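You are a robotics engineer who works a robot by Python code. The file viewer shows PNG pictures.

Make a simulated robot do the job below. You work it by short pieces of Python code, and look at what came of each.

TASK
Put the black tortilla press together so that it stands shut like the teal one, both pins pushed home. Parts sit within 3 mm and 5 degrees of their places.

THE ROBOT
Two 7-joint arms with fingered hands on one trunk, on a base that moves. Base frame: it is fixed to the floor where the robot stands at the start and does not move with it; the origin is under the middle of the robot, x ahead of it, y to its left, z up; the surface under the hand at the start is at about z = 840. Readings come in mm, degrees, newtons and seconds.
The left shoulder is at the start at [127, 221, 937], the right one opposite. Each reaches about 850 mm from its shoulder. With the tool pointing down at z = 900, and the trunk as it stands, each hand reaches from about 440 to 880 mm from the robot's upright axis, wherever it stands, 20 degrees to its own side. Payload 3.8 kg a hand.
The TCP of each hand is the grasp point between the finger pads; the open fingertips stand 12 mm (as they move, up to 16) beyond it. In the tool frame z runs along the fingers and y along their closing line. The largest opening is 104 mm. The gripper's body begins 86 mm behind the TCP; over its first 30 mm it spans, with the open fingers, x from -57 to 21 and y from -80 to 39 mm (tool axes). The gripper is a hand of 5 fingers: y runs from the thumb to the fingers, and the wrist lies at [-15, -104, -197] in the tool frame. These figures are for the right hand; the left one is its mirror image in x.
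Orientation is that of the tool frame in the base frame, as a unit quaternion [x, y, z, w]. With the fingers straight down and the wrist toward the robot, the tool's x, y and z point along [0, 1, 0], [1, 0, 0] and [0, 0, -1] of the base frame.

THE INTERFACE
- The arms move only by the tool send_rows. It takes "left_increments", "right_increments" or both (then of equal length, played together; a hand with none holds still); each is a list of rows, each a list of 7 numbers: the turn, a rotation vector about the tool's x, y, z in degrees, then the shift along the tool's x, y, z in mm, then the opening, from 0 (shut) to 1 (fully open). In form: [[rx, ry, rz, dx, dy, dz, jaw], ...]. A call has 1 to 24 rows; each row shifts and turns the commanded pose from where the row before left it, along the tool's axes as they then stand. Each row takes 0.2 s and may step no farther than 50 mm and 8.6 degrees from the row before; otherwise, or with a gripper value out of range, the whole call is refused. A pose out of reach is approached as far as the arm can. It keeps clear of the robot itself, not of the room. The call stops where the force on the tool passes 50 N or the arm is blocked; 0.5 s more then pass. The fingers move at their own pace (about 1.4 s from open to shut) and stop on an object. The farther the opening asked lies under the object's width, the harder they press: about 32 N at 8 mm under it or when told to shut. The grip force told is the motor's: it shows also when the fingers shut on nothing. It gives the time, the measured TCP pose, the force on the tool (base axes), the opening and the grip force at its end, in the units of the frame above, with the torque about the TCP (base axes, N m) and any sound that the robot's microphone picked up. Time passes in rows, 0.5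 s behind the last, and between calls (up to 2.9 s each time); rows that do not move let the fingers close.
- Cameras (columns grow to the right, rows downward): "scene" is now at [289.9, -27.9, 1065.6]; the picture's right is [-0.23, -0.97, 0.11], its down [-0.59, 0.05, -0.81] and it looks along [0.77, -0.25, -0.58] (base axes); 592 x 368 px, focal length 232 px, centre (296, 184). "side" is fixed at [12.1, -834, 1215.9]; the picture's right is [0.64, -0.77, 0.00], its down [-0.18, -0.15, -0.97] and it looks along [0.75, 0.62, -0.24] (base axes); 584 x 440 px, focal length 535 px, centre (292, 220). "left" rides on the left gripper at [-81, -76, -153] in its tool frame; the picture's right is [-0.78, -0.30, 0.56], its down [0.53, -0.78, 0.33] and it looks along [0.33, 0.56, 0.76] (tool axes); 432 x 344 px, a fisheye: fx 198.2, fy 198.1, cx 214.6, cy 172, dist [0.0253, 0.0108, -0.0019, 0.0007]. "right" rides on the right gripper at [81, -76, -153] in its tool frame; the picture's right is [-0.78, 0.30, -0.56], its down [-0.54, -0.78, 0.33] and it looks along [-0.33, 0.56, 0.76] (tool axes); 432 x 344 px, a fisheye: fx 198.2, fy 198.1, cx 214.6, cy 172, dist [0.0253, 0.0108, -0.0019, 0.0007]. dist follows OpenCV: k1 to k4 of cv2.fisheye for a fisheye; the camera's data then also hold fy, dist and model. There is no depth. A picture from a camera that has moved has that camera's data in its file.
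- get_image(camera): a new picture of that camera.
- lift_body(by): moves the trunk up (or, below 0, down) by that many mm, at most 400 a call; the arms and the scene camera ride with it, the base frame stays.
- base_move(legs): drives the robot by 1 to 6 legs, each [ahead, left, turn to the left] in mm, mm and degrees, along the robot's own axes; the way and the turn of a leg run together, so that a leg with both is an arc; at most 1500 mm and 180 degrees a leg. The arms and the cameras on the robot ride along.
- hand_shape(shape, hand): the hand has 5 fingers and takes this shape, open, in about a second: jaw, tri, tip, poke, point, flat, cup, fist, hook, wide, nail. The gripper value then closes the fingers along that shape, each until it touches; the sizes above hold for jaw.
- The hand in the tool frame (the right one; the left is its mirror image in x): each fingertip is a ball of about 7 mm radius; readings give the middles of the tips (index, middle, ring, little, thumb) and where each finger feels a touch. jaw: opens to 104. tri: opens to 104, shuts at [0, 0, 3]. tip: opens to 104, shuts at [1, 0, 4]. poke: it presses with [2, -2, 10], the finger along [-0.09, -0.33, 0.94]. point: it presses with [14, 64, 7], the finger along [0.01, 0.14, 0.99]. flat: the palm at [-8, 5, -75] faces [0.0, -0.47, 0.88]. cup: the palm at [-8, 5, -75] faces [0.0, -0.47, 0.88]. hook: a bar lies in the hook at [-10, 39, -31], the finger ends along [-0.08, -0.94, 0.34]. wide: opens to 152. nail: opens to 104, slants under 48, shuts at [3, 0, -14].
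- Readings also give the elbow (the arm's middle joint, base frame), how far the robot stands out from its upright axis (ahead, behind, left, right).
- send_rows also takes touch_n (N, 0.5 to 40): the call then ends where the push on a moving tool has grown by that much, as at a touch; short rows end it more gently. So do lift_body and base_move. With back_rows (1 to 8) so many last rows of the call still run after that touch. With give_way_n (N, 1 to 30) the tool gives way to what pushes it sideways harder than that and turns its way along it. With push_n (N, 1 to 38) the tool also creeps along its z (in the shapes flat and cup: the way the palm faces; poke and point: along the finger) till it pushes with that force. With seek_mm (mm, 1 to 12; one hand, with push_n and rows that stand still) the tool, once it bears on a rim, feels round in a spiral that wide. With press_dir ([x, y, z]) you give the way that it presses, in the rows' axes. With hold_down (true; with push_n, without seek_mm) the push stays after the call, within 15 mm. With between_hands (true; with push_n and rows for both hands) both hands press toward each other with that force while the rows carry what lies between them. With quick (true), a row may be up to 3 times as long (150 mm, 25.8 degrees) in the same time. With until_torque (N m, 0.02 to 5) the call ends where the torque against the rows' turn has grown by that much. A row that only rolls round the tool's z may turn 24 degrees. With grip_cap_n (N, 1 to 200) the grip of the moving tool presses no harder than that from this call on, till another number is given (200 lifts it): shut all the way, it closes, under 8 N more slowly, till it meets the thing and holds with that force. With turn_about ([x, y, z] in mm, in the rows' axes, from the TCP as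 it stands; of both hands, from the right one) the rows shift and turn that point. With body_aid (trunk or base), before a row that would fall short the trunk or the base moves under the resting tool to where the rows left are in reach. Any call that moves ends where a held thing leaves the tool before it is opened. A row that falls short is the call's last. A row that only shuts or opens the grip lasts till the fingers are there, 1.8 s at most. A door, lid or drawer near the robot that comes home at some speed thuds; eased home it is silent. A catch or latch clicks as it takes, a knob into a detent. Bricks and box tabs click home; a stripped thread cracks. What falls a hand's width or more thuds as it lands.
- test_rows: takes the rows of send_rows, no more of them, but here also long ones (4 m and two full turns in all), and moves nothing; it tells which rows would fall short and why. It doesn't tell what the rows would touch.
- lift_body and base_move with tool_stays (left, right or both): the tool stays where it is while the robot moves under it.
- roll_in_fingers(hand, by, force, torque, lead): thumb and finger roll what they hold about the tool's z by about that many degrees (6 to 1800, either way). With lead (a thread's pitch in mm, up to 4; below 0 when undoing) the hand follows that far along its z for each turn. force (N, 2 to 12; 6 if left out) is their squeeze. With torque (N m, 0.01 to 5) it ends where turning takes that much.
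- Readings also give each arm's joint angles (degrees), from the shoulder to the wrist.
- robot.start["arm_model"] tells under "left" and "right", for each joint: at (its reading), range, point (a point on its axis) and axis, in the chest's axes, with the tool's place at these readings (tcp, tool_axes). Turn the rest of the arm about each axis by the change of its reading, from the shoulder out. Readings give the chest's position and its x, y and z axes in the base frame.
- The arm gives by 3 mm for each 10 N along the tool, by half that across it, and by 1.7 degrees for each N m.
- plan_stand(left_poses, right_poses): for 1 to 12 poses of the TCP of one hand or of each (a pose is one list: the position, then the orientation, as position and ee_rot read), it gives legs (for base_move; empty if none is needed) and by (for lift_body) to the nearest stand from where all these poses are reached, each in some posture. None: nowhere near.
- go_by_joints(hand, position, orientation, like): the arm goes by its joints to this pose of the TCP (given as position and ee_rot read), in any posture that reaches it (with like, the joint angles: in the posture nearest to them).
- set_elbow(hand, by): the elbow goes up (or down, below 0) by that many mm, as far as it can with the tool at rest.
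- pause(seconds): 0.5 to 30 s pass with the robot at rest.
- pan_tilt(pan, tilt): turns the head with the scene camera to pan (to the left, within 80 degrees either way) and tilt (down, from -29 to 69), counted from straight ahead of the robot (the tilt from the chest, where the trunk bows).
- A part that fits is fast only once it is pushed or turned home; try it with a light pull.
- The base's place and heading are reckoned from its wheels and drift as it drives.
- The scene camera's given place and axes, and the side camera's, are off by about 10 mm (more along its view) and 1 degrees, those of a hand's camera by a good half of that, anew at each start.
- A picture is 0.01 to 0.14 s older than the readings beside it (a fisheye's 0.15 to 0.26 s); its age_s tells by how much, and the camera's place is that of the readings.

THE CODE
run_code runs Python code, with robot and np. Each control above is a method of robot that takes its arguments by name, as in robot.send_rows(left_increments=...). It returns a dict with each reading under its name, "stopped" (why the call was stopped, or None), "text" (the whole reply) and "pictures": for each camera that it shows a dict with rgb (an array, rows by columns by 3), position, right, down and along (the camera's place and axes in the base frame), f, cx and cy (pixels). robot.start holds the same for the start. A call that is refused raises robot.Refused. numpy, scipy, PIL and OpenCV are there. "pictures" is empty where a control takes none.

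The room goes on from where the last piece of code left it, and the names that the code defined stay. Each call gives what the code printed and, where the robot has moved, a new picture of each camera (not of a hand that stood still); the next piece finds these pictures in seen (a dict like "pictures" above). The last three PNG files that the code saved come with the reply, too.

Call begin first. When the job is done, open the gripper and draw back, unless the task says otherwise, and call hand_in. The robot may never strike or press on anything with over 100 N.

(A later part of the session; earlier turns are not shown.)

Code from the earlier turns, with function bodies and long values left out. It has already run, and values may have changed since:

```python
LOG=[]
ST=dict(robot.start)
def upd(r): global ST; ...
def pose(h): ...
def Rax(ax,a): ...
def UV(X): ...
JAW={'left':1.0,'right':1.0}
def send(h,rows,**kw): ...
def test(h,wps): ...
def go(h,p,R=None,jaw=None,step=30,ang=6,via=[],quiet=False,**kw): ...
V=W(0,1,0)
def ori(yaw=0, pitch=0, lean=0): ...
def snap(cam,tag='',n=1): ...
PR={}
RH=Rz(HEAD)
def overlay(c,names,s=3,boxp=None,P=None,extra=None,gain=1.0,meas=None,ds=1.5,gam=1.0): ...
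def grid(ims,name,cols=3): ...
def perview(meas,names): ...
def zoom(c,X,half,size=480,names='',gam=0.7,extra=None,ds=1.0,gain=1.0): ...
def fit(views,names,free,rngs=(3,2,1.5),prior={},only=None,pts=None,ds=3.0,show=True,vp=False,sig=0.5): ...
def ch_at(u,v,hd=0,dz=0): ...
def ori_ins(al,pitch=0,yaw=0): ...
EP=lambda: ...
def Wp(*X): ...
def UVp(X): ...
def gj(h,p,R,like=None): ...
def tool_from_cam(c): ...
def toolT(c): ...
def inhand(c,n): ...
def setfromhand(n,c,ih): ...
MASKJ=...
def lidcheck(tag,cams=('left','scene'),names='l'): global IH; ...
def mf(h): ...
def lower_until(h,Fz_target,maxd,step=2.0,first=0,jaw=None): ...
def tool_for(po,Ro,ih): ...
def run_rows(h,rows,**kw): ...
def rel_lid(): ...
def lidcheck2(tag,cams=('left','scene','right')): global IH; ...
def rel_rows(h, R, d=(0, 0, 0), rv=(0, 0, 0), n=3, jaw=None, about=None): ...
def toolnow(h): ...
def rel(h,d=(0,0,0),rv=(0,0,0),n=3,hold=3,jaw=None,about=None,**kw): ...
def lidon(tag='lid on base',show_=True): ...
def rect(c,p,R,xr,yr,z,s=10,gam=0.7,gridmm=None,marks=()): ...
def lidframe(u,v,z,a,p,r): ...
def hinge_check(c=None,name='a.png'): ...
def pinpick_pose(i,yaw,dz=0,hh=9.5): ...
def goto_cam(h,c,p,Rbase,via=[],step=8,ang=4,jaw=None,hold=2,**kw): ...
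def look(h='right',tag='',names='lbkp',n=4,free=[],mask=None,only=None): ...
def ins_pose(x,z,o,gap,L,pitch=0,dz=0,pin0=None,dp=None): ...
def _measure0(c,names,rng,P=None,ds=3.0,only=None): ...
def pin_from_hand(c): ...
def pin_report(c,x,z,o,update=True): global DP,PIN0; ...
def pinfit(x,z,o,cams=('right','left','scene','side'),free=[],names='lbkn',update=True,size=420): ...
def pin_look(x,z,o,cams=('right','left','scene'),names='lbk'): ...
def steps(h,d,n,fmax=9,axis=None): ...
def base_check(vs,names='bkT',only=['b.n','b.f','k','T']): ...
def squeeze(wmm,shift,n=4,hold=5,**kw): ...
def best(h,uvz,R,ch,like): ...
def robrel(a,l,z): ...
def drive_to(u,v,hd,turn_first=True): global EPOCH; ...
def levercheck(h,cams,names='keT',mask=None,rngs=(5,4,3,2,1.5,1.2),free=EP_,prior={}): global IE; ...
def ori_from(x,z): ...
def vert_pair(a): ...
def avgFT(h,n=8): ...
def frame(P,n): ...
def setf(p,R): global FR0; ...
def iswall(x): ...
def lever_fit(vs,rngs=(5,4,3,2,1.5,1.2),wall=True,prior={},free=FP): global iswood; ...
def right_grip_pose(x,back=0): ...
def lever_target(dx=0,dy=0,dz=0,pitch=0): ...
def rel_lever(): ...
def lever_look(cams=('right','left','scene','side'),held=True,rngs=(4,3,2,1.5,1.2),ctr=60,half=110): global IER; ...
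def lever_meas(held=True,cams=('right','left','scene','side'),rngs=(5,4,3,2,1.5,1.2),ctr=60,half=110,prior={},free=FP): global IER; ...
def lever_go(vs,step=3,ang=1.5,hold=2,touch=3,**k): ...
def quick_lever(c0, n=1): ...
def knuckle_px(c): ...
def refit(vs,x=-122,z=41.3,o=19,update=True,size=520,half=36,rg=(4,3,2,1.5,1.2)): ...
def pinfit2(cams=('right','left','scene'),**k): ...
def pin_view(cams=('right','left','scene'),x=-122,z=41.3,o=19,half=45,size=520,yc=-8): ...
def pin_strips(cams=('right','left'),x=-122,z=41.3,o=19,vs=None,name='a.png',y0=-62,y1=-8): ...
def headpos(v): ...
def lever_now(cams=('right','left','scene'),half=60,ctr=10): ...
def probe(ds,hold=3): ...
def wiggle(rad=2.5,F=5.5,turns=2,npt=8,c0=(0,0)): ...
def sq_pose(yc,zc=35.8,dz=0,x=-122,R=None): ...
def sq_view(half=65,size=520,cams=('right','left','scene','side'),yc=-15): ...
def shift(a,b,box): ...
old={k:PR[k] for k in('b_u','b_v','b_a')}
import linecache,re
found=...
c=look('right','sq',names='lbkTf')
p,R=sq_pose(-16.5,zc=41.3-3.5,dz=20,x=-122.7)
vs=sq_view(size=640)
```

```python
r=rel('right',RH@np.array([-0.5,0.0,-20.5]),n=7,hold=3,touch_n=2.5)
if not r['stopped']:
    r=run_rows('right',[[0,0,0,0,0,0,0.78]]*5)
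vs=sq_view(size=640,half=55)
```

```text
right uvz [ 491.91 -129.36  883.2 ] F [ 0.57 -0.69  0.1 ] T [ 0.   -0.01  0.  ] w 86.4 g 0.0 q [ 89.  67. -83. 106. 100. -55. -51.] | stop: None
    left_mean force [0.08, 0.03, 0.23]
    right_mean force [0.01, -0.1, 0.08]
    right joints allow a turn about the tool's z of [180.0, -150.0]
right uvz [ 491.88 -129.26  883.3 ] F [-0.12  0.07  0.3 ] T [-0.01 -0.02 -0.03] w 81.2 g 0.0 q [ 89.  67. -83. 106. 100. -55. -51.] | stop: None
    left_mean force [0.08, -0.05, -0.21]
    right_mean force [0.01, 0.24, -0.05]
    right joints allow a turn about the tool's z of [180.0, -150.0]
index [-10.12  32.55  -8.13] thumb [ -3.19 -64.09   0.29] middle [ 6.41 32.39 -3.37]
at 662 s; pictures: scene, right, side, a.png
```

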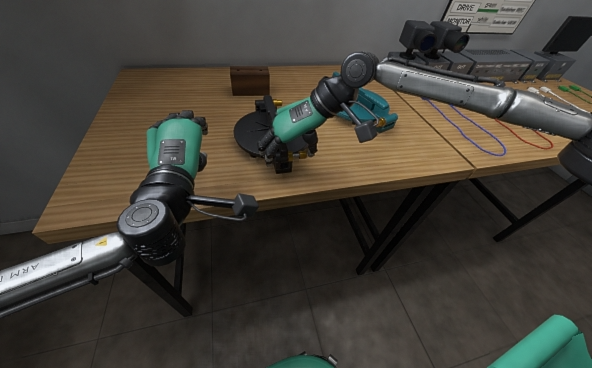

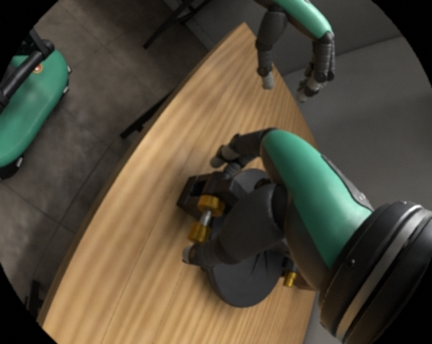

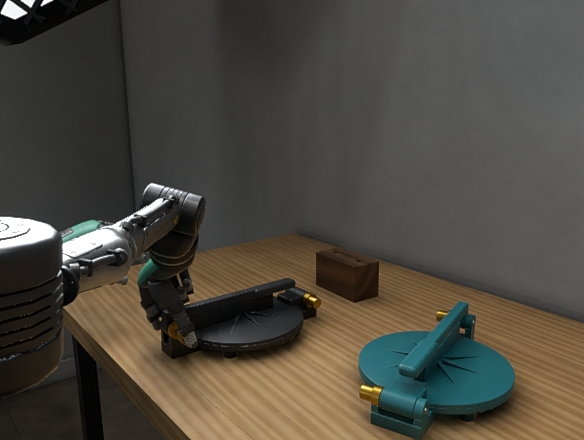

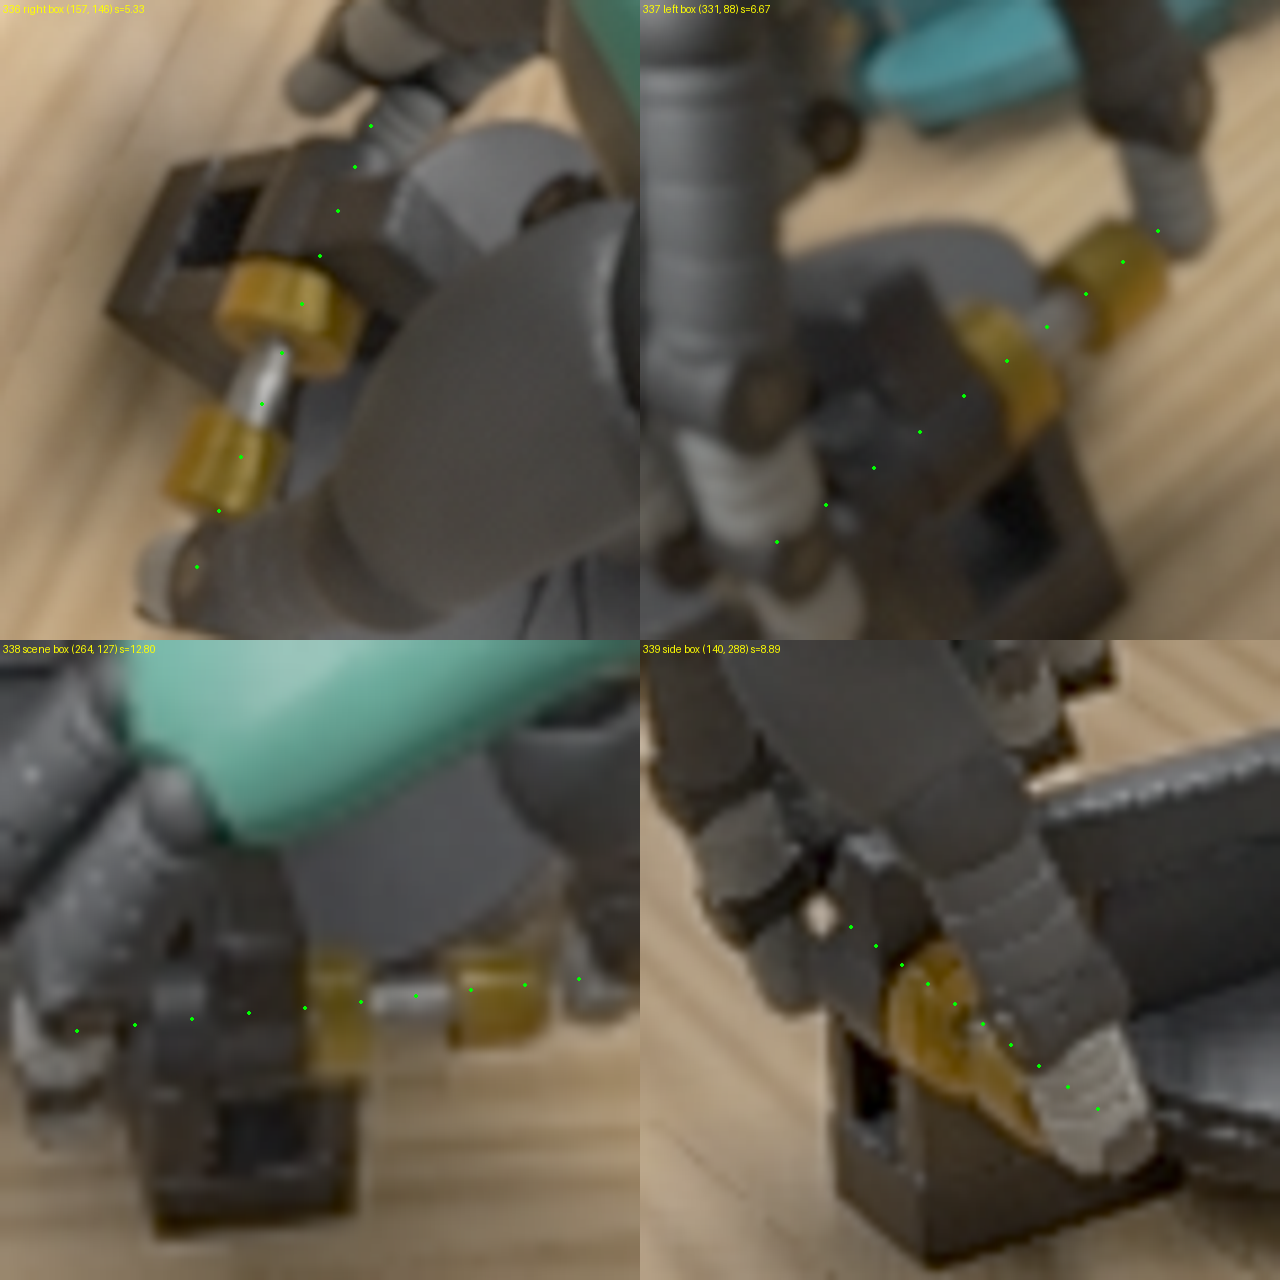

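```python
r=rel('right',RH@np.array([0.7,-1.0,-0.5]),n=1,hold=2)
def sq2(wmm,sh,n=4,hold=5,**kw):
    Rn=toolnow('right')[1];j0=JAW['right'];j1=wmm/104;pb,Rb=frame(PR,'b')
    rows=[[0,0,0,*map(float,Rn.T@Rb[:,1]*sh/n),float(j0+(j1-j0)*(i+1)/n)] for i in range(n)]+[[0,0,0,0,0,0,j1]]*hold
    r=send('right',rows,**kw);pt,Rt=toolnow('right')
    print('w',r['right_width'],'g',r['right_gripper_force'],'F',mf('right'),'T',UV(r['right_torque']),r['stopped'],'heard',r.get('heard'))
    print('  touch',[None if t is None else np.round(Rb.T@(pt+Rt@t-pb)-[-122,0,41.3],1).tolist() for t in r.get('right_touch',[])]);return r
r=sq2(66,0,n=5,hold=6,grip_cap_n=10)
vs=sq_view(size=640,half=55)
```

```text
right uvz [ 494.24 -130.57  881.4 ] F [ 0.47 -0.71  0.1 ] T [-0.01 -0.02  0.  ] w 81.2 g 0.1 q [ 89.  67. -83. 106. 100. -55. -51.] | stop: None
    left_mean force [-0.34, -0.52, 0.31]
    right_mean force [0.48, -0.03, 0.3]
    right joints allow a turn about the tool's z of [180.0, -150.0]
w 66.5 g 0.0 F [-0.09 -0.46 -0.37] T [ 0.01  0.02 -0.02] None heard None
  touch [[-8.1, 19.4, -8.7], [8.2, 19.6, -4.9], None, None, [-1.9, -51.4, -1.1]]
index [-9.47 23.88 -8.26] thumb [ -1.52 -57.84  -1.3 ] middle [ 8.59 24.95 -4.21]
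at 666 s; pictures: scene, right, side, a.png
```

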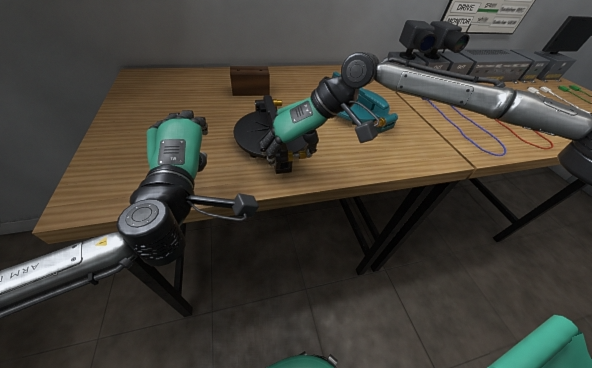

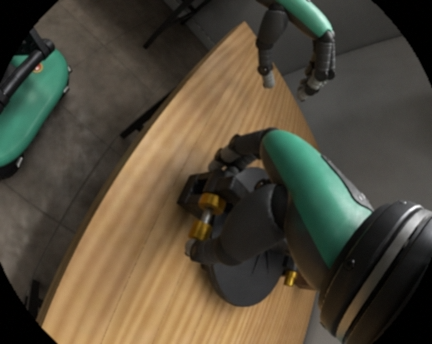

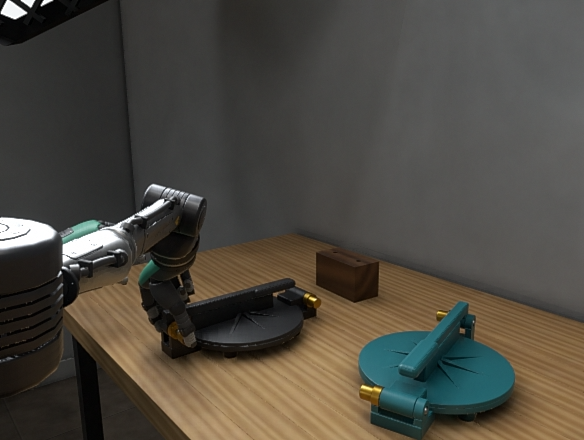

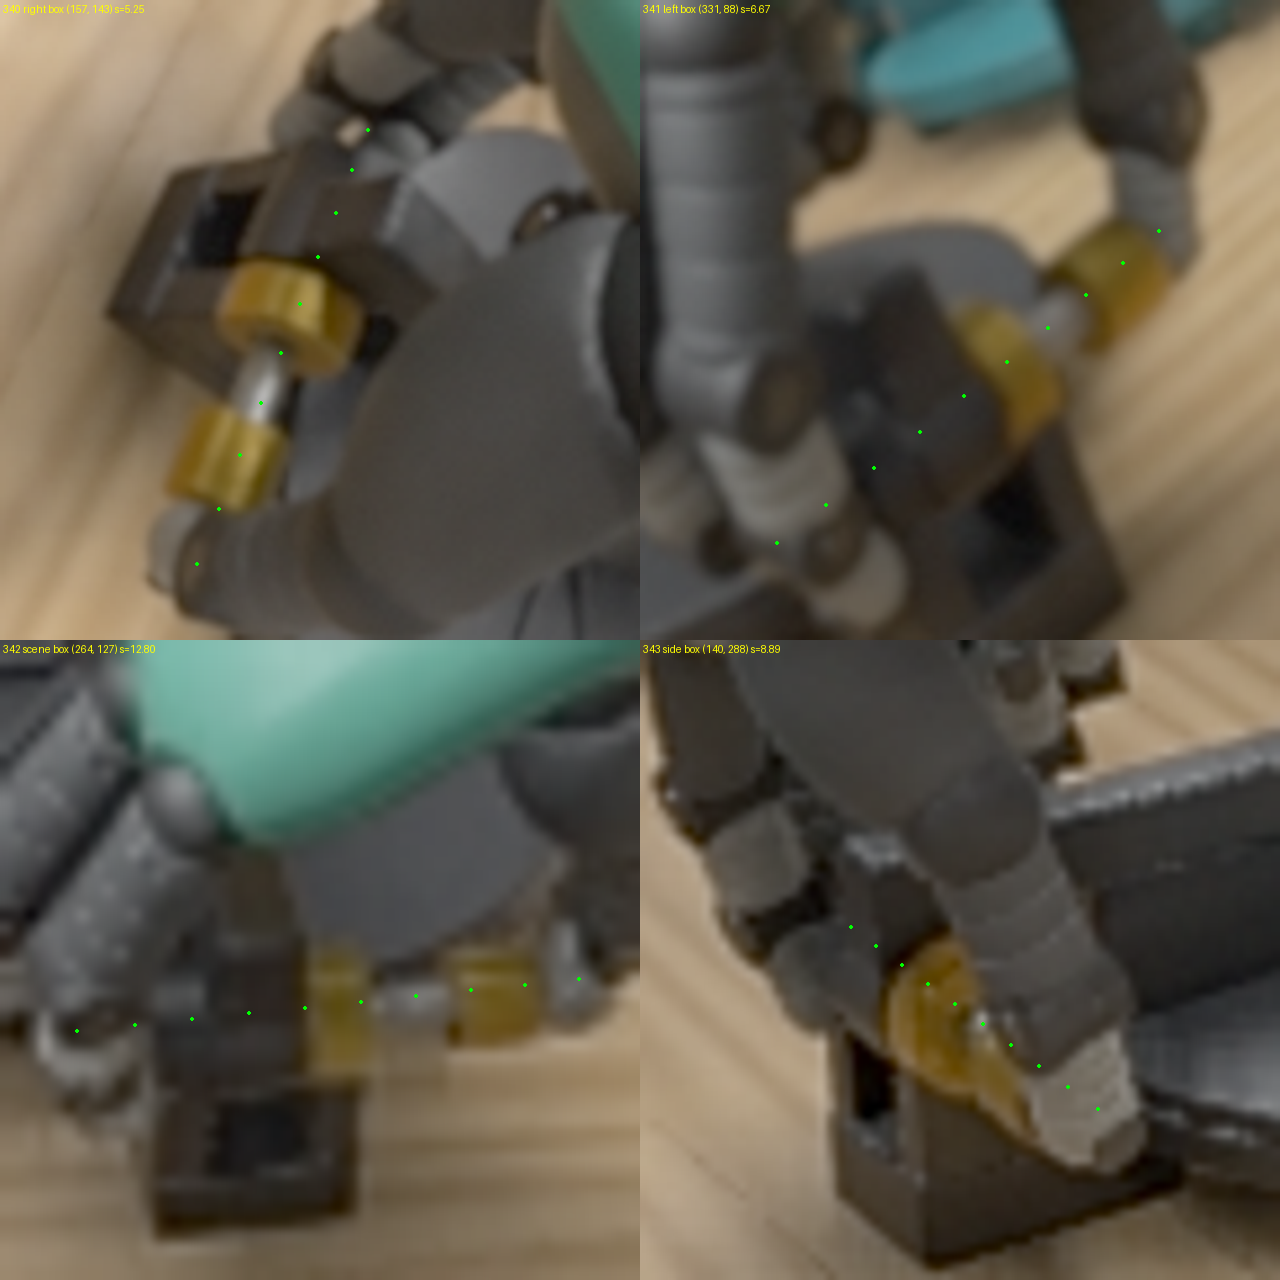

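```python
wprev=66.5;owed=0.
for wc in (60,56,52,48):
    r=sq2(wc,owed+ (1.0 if wc<60 else 0.0),n=3,hold=5,grip_cap_n=200)
    w=r['right_width'];owed=(wprev-w)/2-(1.0 if wc<60 else 0.0);wprev=w
    if r['stopped'] or r.get('heard') or np.linalg.norm(mf('right'))>9 or w-wc>7:break
print(owed)
vs=sq_view(size=640,half=55)
```

```text
w 61.2 g 0.1 F [ 0.12  2.51 -1.07] T [-0.02 -0.01 -0.02] None heard None
  touch [[-11.1, 20.6, -7.5], [6.1, 19.2, -3.5], None, None, None]
w 55.8 g 0.0 F [-0.17  3.07  0.08] T [ 0.   -0.01  0.  ] None heard None
  touch [[-11.3, 20.2, -7.5], [7.0, 17.9, -3.6], None, None, None]
w 53.7 g 0.0 F [-0.8   0.84  0.02] T [ 0.01 -0.01  0.03] None heard None
  touch [[-11.2, 20.0, -9.2], [7.0, 19.8, -4.0], None, None, [-3.3, -37.0, -3.0]]
w 50.5 g 0.1 F [0.9  2.23 0.55] T [0.01 0.   0.  ] None heard snap
  touch [[-8.8, 19.1, -9.2], [6.7, 19.3, -5.4], None, None, [-2.4, -34.0, -3.0]]
0.6000000000000014
index [-8.81 23.72 -9.35] thumb [ -1.45 -41.28  -2.77] middle [ 8.06 23.45 -4.29]
at 675 s; pictures: scene, right, side, a.png
```

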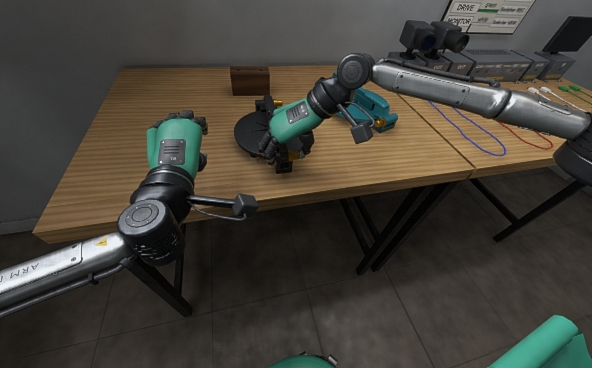

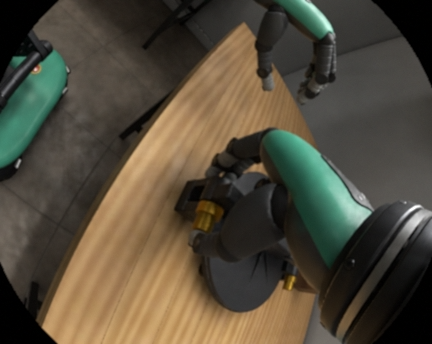

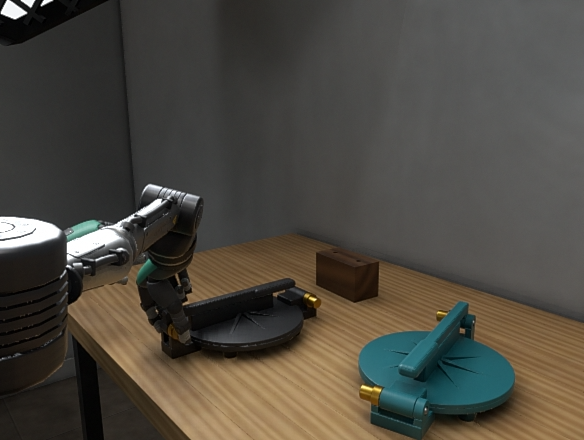

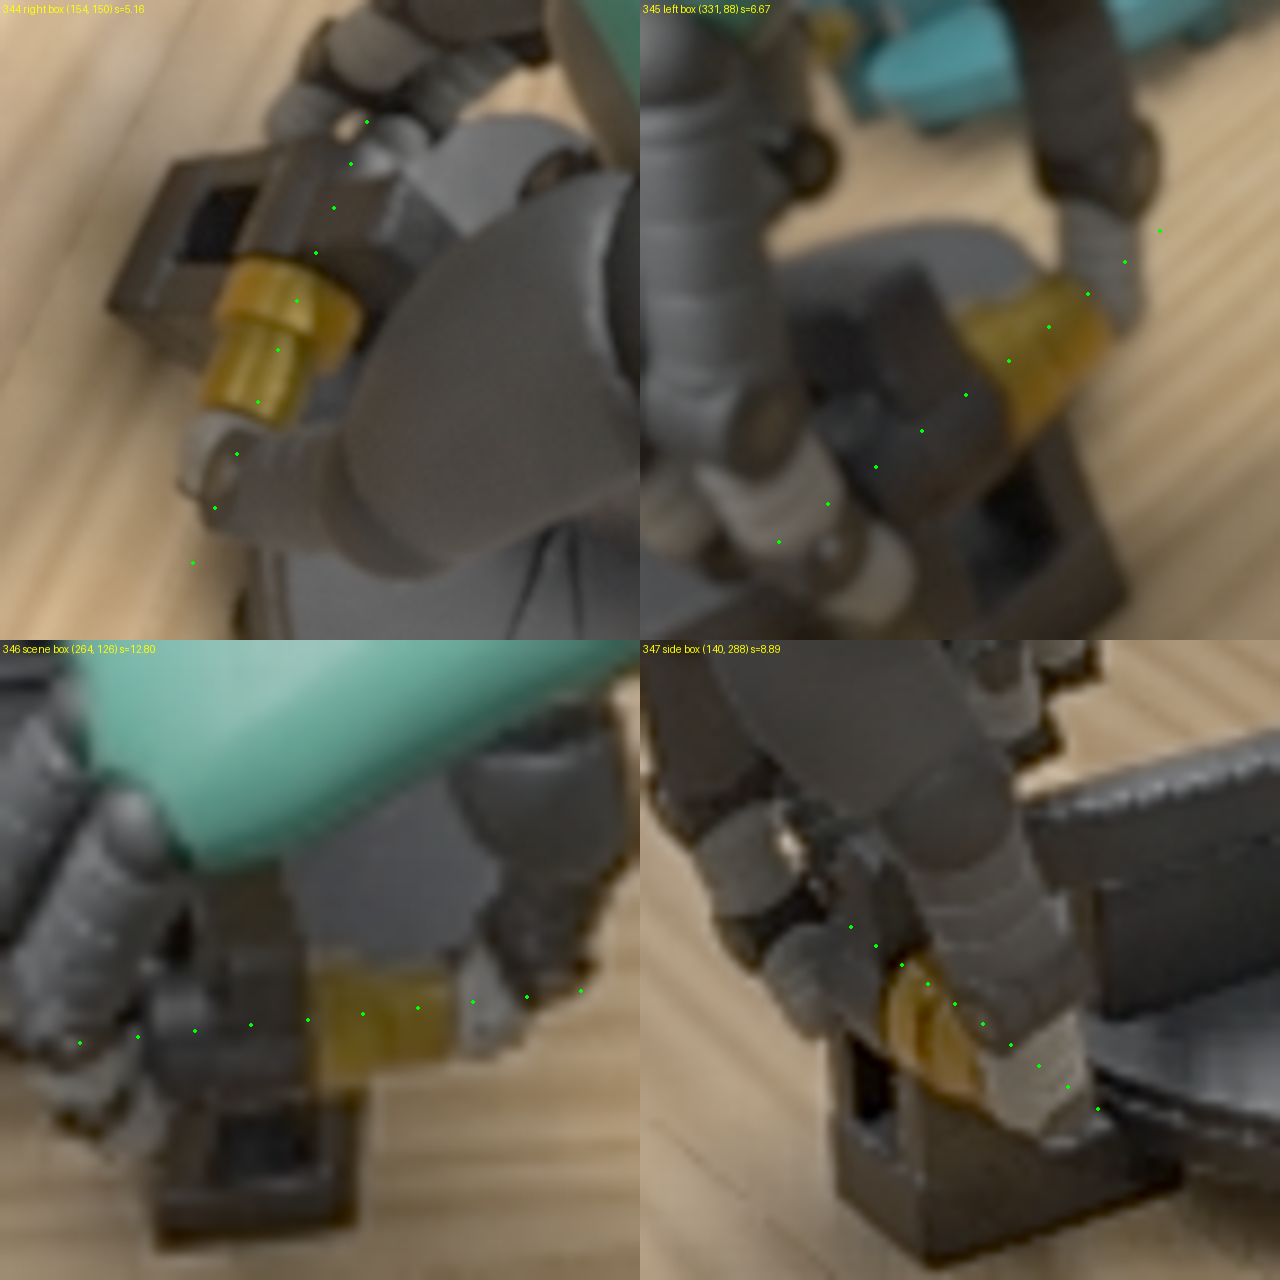

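```python
r=sq2(42,-0.3,n=2,hold=7,grip_cap_n=24)
c1=snap('right','firm',3)
r=sq2(78,0,n=6,hold=3)
r=rel('right',[0,0,75.],n=8,hold=2,touch_n=3)
vs=sq_view(size=640,half=55,yc=-5)
```

```text
w 46.1 g 16.2 F [-0.22  0.88 -0.34] T [ 0.07 -0.    0.03] stopped in row 7 (right hand): the held thing left the tool; the commanded pose is now the measured one heard None
  touch [[-10.0, 18.9, -8.8], [5.9, 18.7, -5.5], None, None, [-2.2, -34.4, -3.7]]
w 79.1 g 0.0 F [-0.04  0.16 -0.04] T [-0.    0.01 -0.02] None heard None
  touch []
right uvz [ 494.9  -122.31  956.2 ] F [-0.27 -0.16  0.  ] T [-0.    0.01  0.02] w 79.1 g 0.1 q [ 94.  66. -77. 106. 103. -64. -47.] | stop: None
    left_mean force [0.12, -0.27, -0.09]
    right_mean force [-0.14, -0.07, 0.22]
    right joints allow a turn about the tool's z of [190.0, -140.0]
index [-8.1  37.14 65.54] thumb [ -1.14 -55.43  73.59] middle [ 8.13 37.01 69.49]
at 684 s; pictures: scene, right, side, a.png
```

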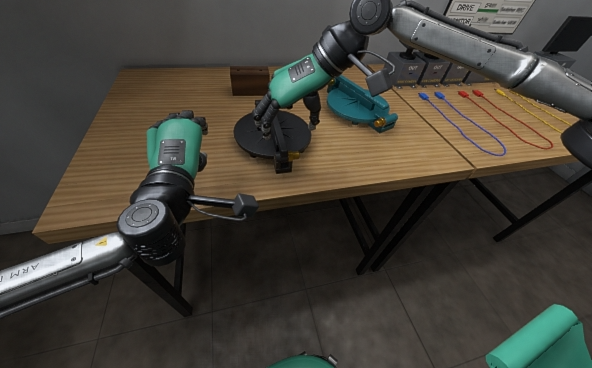

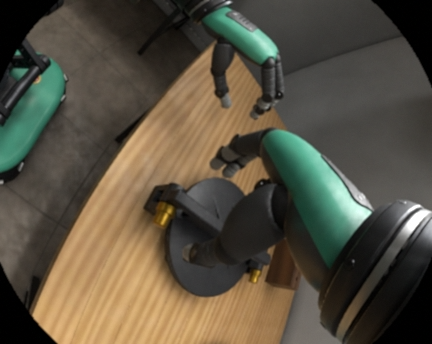

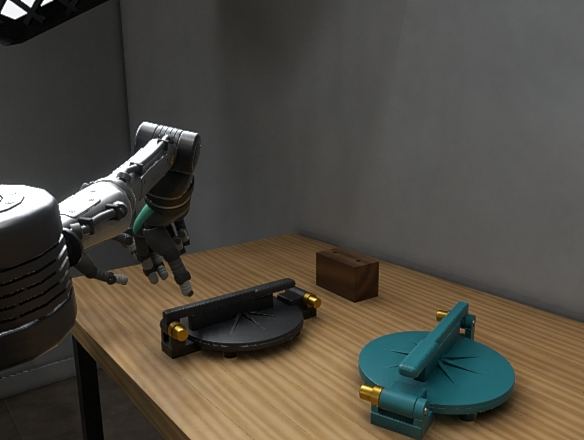

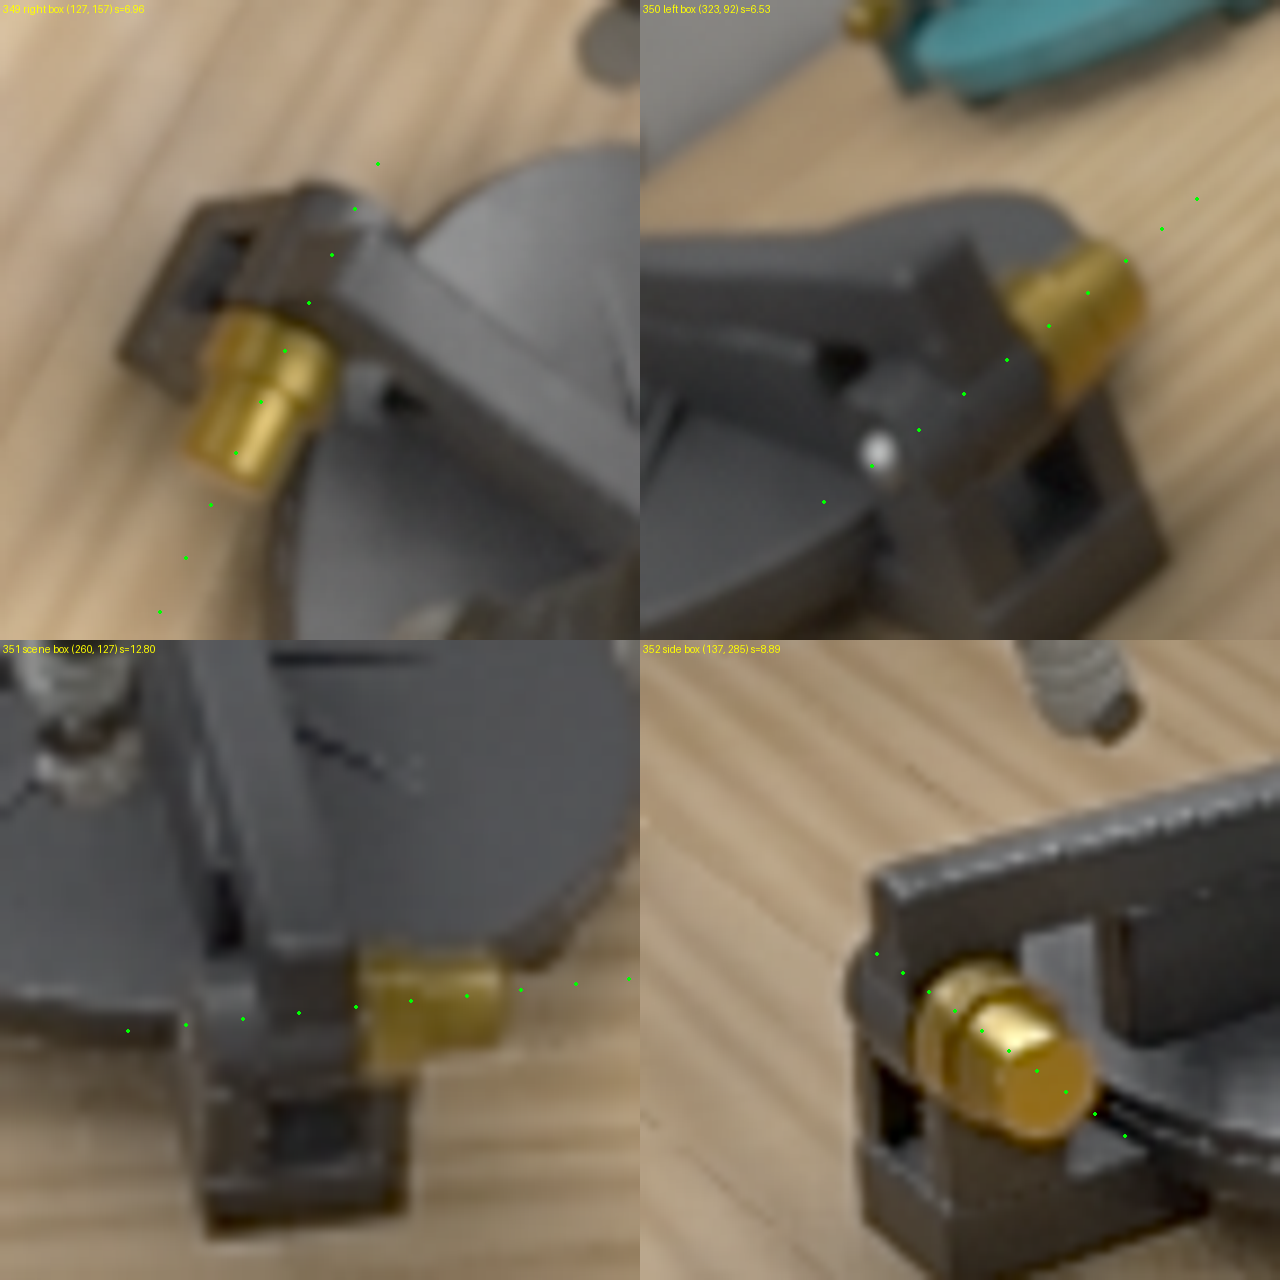

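```python
print([ (k,round(PR[k],2)) for k in PR if k[:2] in('l_','f_','b_','T_','k_')])
# right camera: from the front right, lower; left camera: from the left
VV=[]
def cam_pose(h,cam_uvz,R):
    off=np.array([81,-76,-153.]) if h=='right' else np.array([-81,-76,-153.])
    return np.array(cam_uvz,float)-(RH.T@R)@off
for h,cu,R in(('right',(470,-116,1110),ori(50,0,0)),('right',(615,-300,1080),ori(120,10,0)),('left',(560,110,1040),ori(-60,15,0)),('left',(700,60,1070),ori(-70,0,-20))):
    p=cam_pose(h,cu,R);print(h,p,test(h,[(Wp(p),R)]).split('\n')[0])
```

```text
[('b_u', 614.79), ('b_v', -115.66), ('b_a', 0.79), ('b_R', 100.32), ('b_z1', 19.79), ('b_z0', 13.38), ('k_u', 874.96), ('k_v', -83.68), ('k_a', -3.42), ('k_lu', 29.47), ('k_lv', 59.46), ('k_h', 69.0), ('l_u', 614.79), ('l_v', -115.16), ('l_a', 0.79), ('l_p', 0.0), ('l_z', 20.0), ('l_R', 99.63), ('l_t', 4.83), ('T_u', 732.51), ('T_v', -408.59), ('T_a', 199.92), ('l_r', 0.0), ('f_u', 493.21), ('f_v', -118.06), ('f_z', 882.5), ('f_x', -0.34), ('f_y', -0.17), ('f_w', -0.3)]
right [ 580.9  -109.85  957.  ] every row is in reach
right [ 634.44 -171.67  942.52] right hand would fall short: row 1 (row 1: the arm is stretched; short by 34.0 mm and 8.0 degrees; no clear posture reaches the last pose from here; it does with the base 100.0 mm ahead and 0.0 to the left and the trunk moved by -150.0; it does with the tool turned by [-14.0, -26.0, -4.0] degrees about the base axes; with body_aid the robot looks for a place from which the rows are in reach)
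left [686.65  52.63 911.88] left hand would fall short: row 1 (row 1: joint 3 at its end (1 is at the shoulder); short by 22.0 mm and 7.0 degrees; the last pose is in reach with the trunk moved by -150.0 mm; with body_aid the robot looks for a place from which the rows are in reach)
left [748.35  -3.28 898.52] left hand would fall short: row 1 (row 1: joint 3 at its end (1 is at the shoulder); short by 99.0 mm and 33.0 degrees; no clear posture reaches the last pose from here; it does with the base 300.0 mm ahead and 0.0 to the left; with body_aid the robot looks for a place from which the rows are in reach)
at 684 s; pictures: scene, side
```

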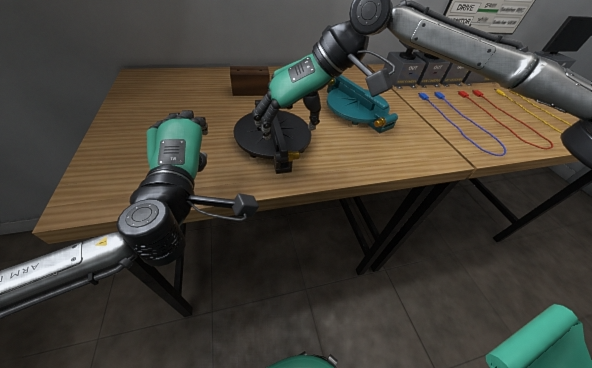

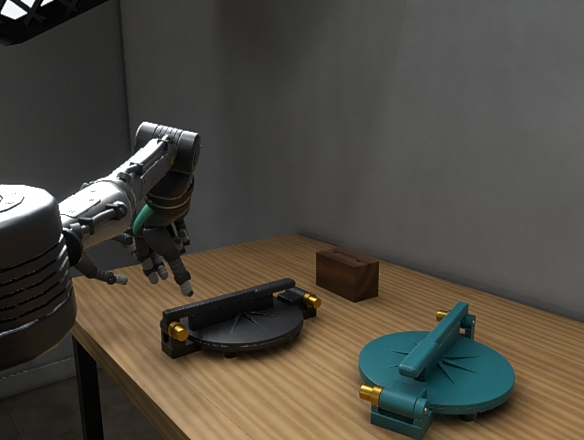

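```python
R=ori(80,0,-45);p=cam_pose('right',(545,-116,1075),R);print(p)
wp=[(Wp(np.array([540,-130,1020.])),pose('right')[1]),(Wp(p),R)]
t=test('right',wp);print(t.split('\n')[0])
if t.startswith('every'):
    go('right',wp[1][0],R,via=wp[:1],step=20,ang=5,touch_n=8)
    print('elbow',UVp(ST['right_elbow']))
    c=look('right','final top',names='lbkTf');VV.append(c)
    pb,Rb=frame(PR,'b')
    I,im,xs,ys=rect(c,pb,Rb,(-150,150),(-115,115),25,4,gam=0.55);I.save('a.png')
```

```text
[ 721.15  -69.89 1024.09]
every row is in reach
right uvz [ 722.07  -67.4  1025.6 ] F [-0.84 -0.81 -0.3 ] T [ 0.   -0.01  0.04] w 79.1 g 0.0 q [100.  38. -80.  68.  82. -44. -54.] | stop: None
    right joints allow a turn about the tool's z of [170.0, -50.0]
   err [-2.33  0.25  1.51] 0.42
elbow [ 307.19 -337.92 1122.9 ]
{(353, 'right'): (370, 0.16)}
at 695 s; pictures: scene, right, side, a.png
```

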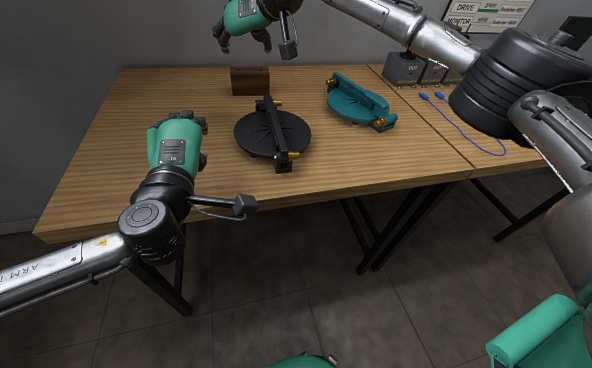

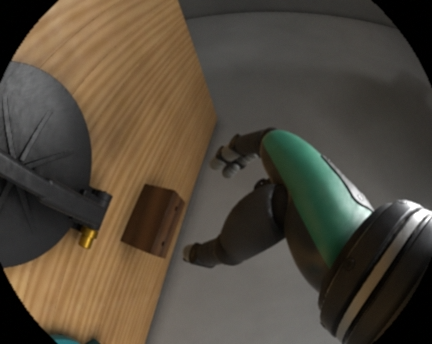

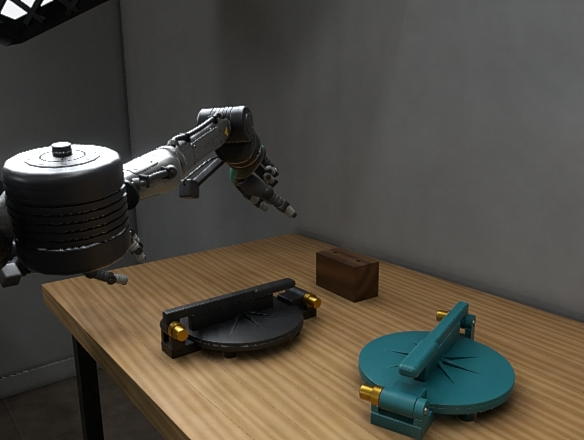

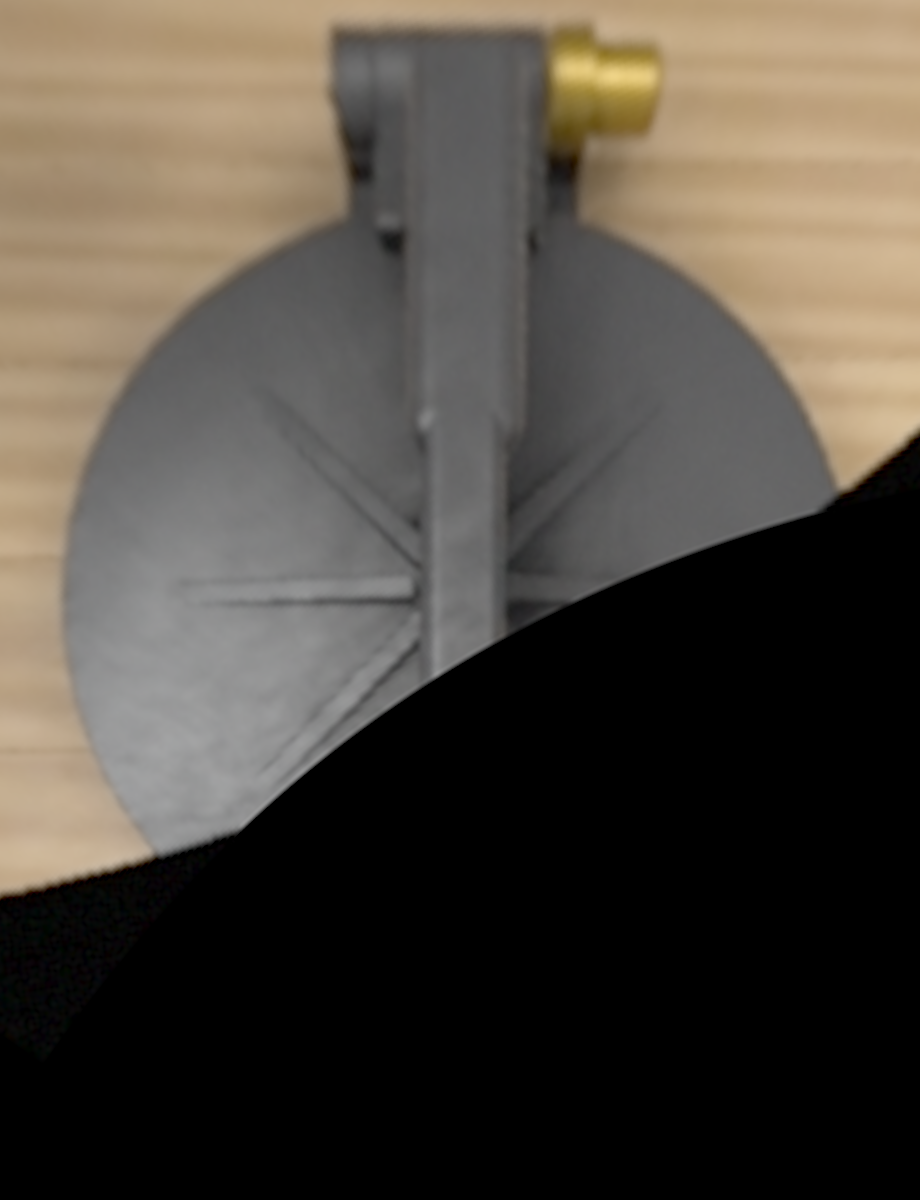

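```python
R=ori(75,0,-20);p=cam_pose('right',(470,-116,1130),R);print(p)
t=test('right',[(Wp(p),R)]);print(t.split('\n')[0])
if t.startswith('every'):
    go('right',Wp(p),R,step=20,ang=5,touch_n=8)
    c=look('right','final top',names='lbkTf');VV.append(c)
    I1,im,xs,ys=rect(c,pb,Rb,(-150,150),(-115,115),25,3.2,gam=0.55)
R=ori(0,50,0);p=cam_pose('left',(285,-116,1000),R);print(p)
t=test('left',[(Wp(p),R)]);print(t.split('\n')[0])
if t.startswith('every'):
    go('left',Wp(p),R,step=15,ang=5,touch_n=6)
    c=look('left','final front',names='lbkTf',mask=MASKJ);VV.append(c)
    grid([I1,zoom(c,pb+[0,0,30],140,900,'',gam=0.55)],'a.png',2)
else:I1.save('a.png')
```

```text
[ 613.74  -75.83 1013.93]
every row is in reach
right uvz [ 618.7   -74.43 1013.2 ] F [ 0.13 -0.58  0.4 ] T [ 0.   -0.01 -0.03] w 79.1 g 0.0 q [101.  45. -78.  81.  92. -62. -36.] | stop: None
    right joints allow a turn about the tool's z of [190.0, -70.0]
   err [ 1.7  -0.63 -0.73] 0.33
{(354, 'right'): (460, 0.28)}
[451.06 -35.   959.87]
every row is in reach
left uvz [453.33 -32.04 960.3 ] F [ 0.16 -0.27 -0.1 ] T [ 0.02 -0.03  0.01] w 30.2 g 0.0 q [ 70.  17. -87. 118. -24. -88.  82.] | stop: None
    left joints allow a turn about the tool's z of [110.0, -70.0]
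   err [-0.92  1.23  0.43] 0.43
{(355, 'left'): (200, 0.24)}
at 704 s; pictures: scene, right, left, side, a.png
```

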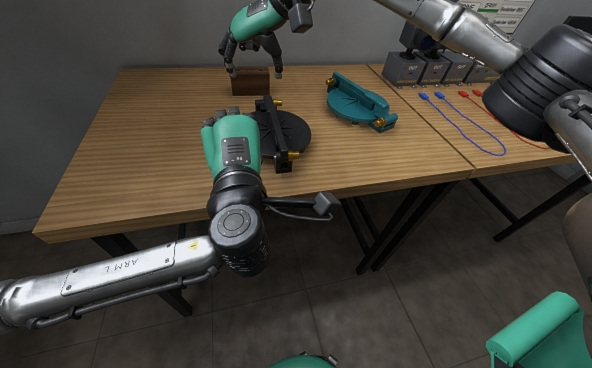

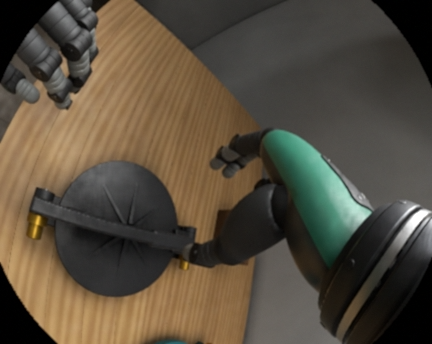

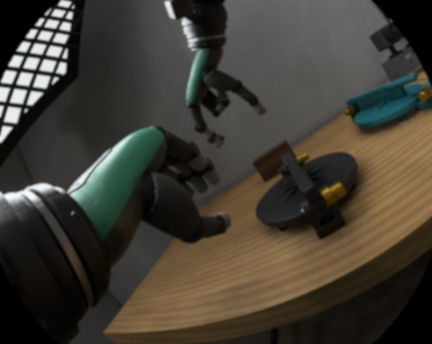

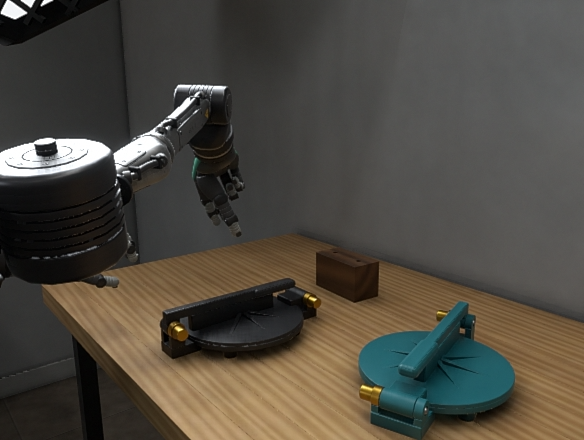

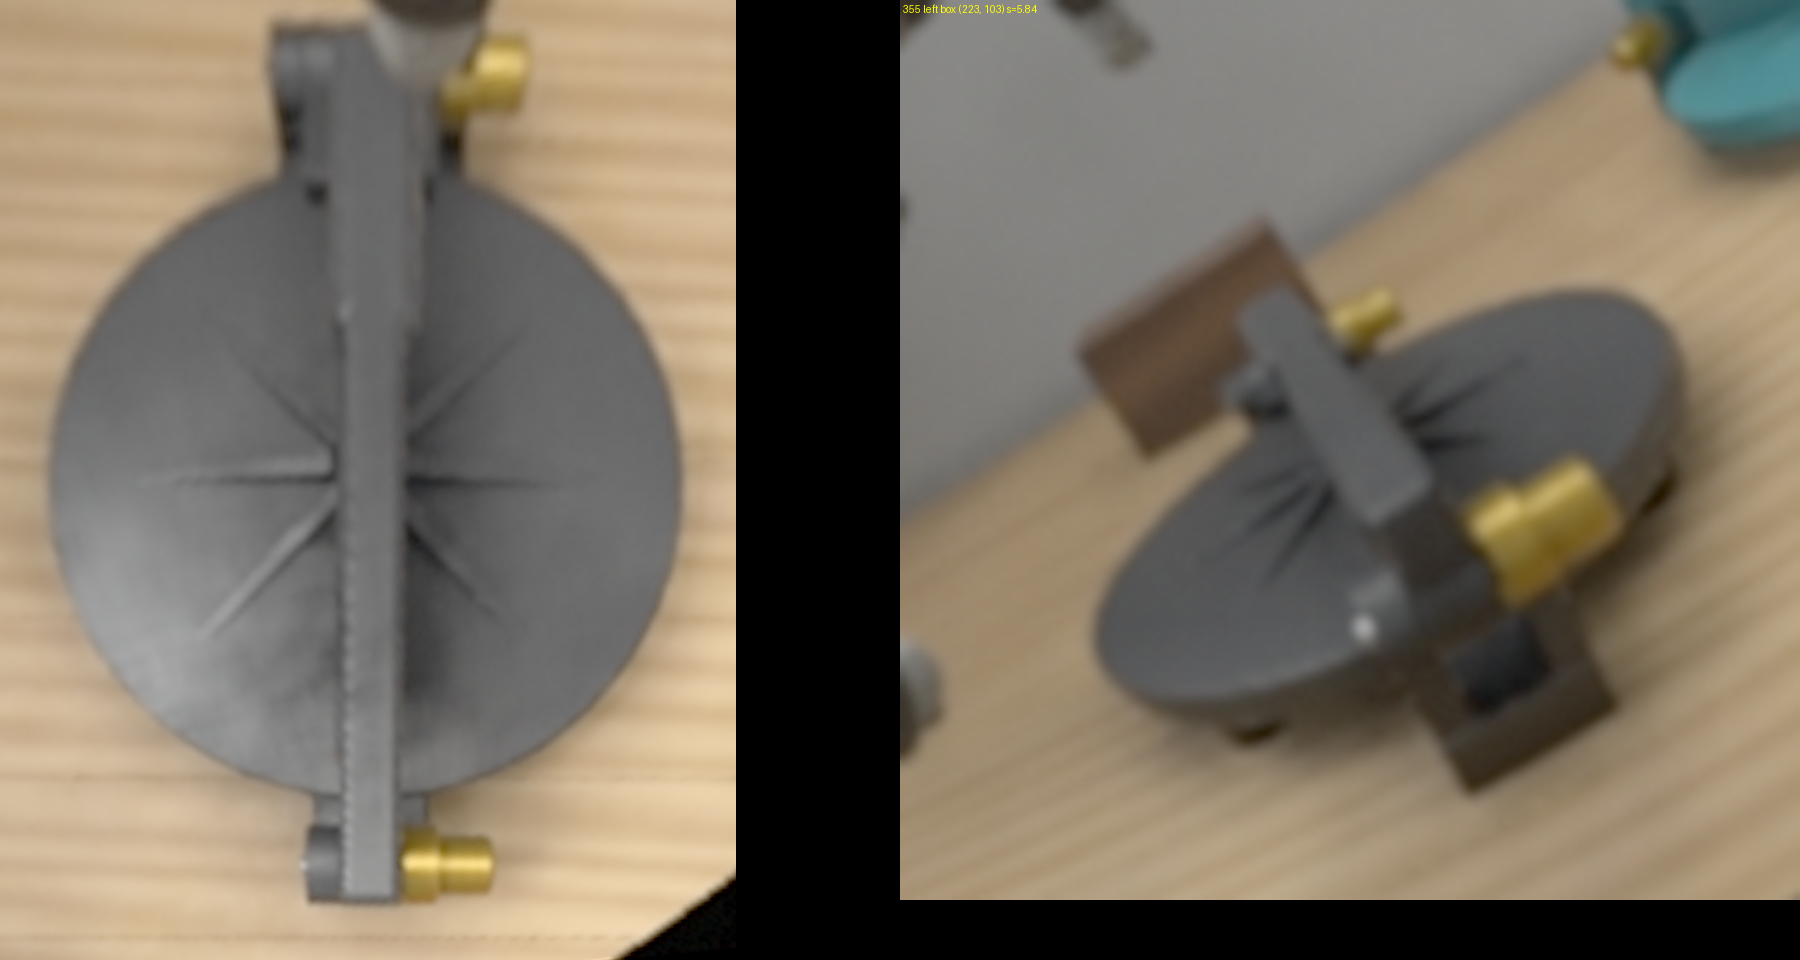

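```python
VV2=VV+[snap('side','final',4),snap('right','final',4)]
m=fit(VV2,'lbkTf',['b_u','b_v','b_a','l_u','l_v','l_a','f_u','f_v','f_z','f_y','f_w'],(2.5,2,1.5,1.2),ds=1.2,vp=True);perview(m,'lbkTf')
pb,Rb=frame(PR,'b');pl,Rl=frame(PR,'l')
print('lid off',Rb.T@(pl-pb),'yaw',PR['l_a']-PR['b_a']);rel_lever()
pe,Re=frame(PR,'f');print('lever middle y',(Rb.T@(pe+Re@[110,0,19]-pb))[1])
pT,RT=frame(PR,'T')
s=VV2[-2]
grid([zoom(s,pb+[0,0,35],150,800,'',gam=0.55),zoom(s,pT+[0,0,35],130,800,'',gam=0.7),zoom(VV[1],pb+[0,0,35],150,800,'lf',gam=0.55),zoom(VV[2],pb+[0,0,35],120,800,'lf',gam=0.55)],'a.png',2)
```

```text
n 2674 mad 0.174
b_u=616.17(0.17)  b_v=-115.67(0.15)  b_a=0.77(0.05)  l_u=614.60(0.17)  l_v=-114.24(0.16)  l_a=0.80(0.46)  f_u=493.68(0.18)  f_v=-116.03(0.53)  f_z=882.28(0.27)  f_y=-0.14(0.10)  f_w=-0.03(0.21)
{(353, 'right'): (524, 0.15), (354, 'right'): (652, 0.18), (355, 'left'): (269, 0.19), (356, 'side'): (584, 0.17), (357, 'right'): (645, 0.17)}
lid off [-1.55  1.46 20.  ] yaw 0.026029690003797512
LEVER hole off [-0.48  1.29 -0.23] rot [-0.03  0.27  0.08] end y 1.6
lever middle y 1.4467794444067958
at 704 s; pictures: a.png
```

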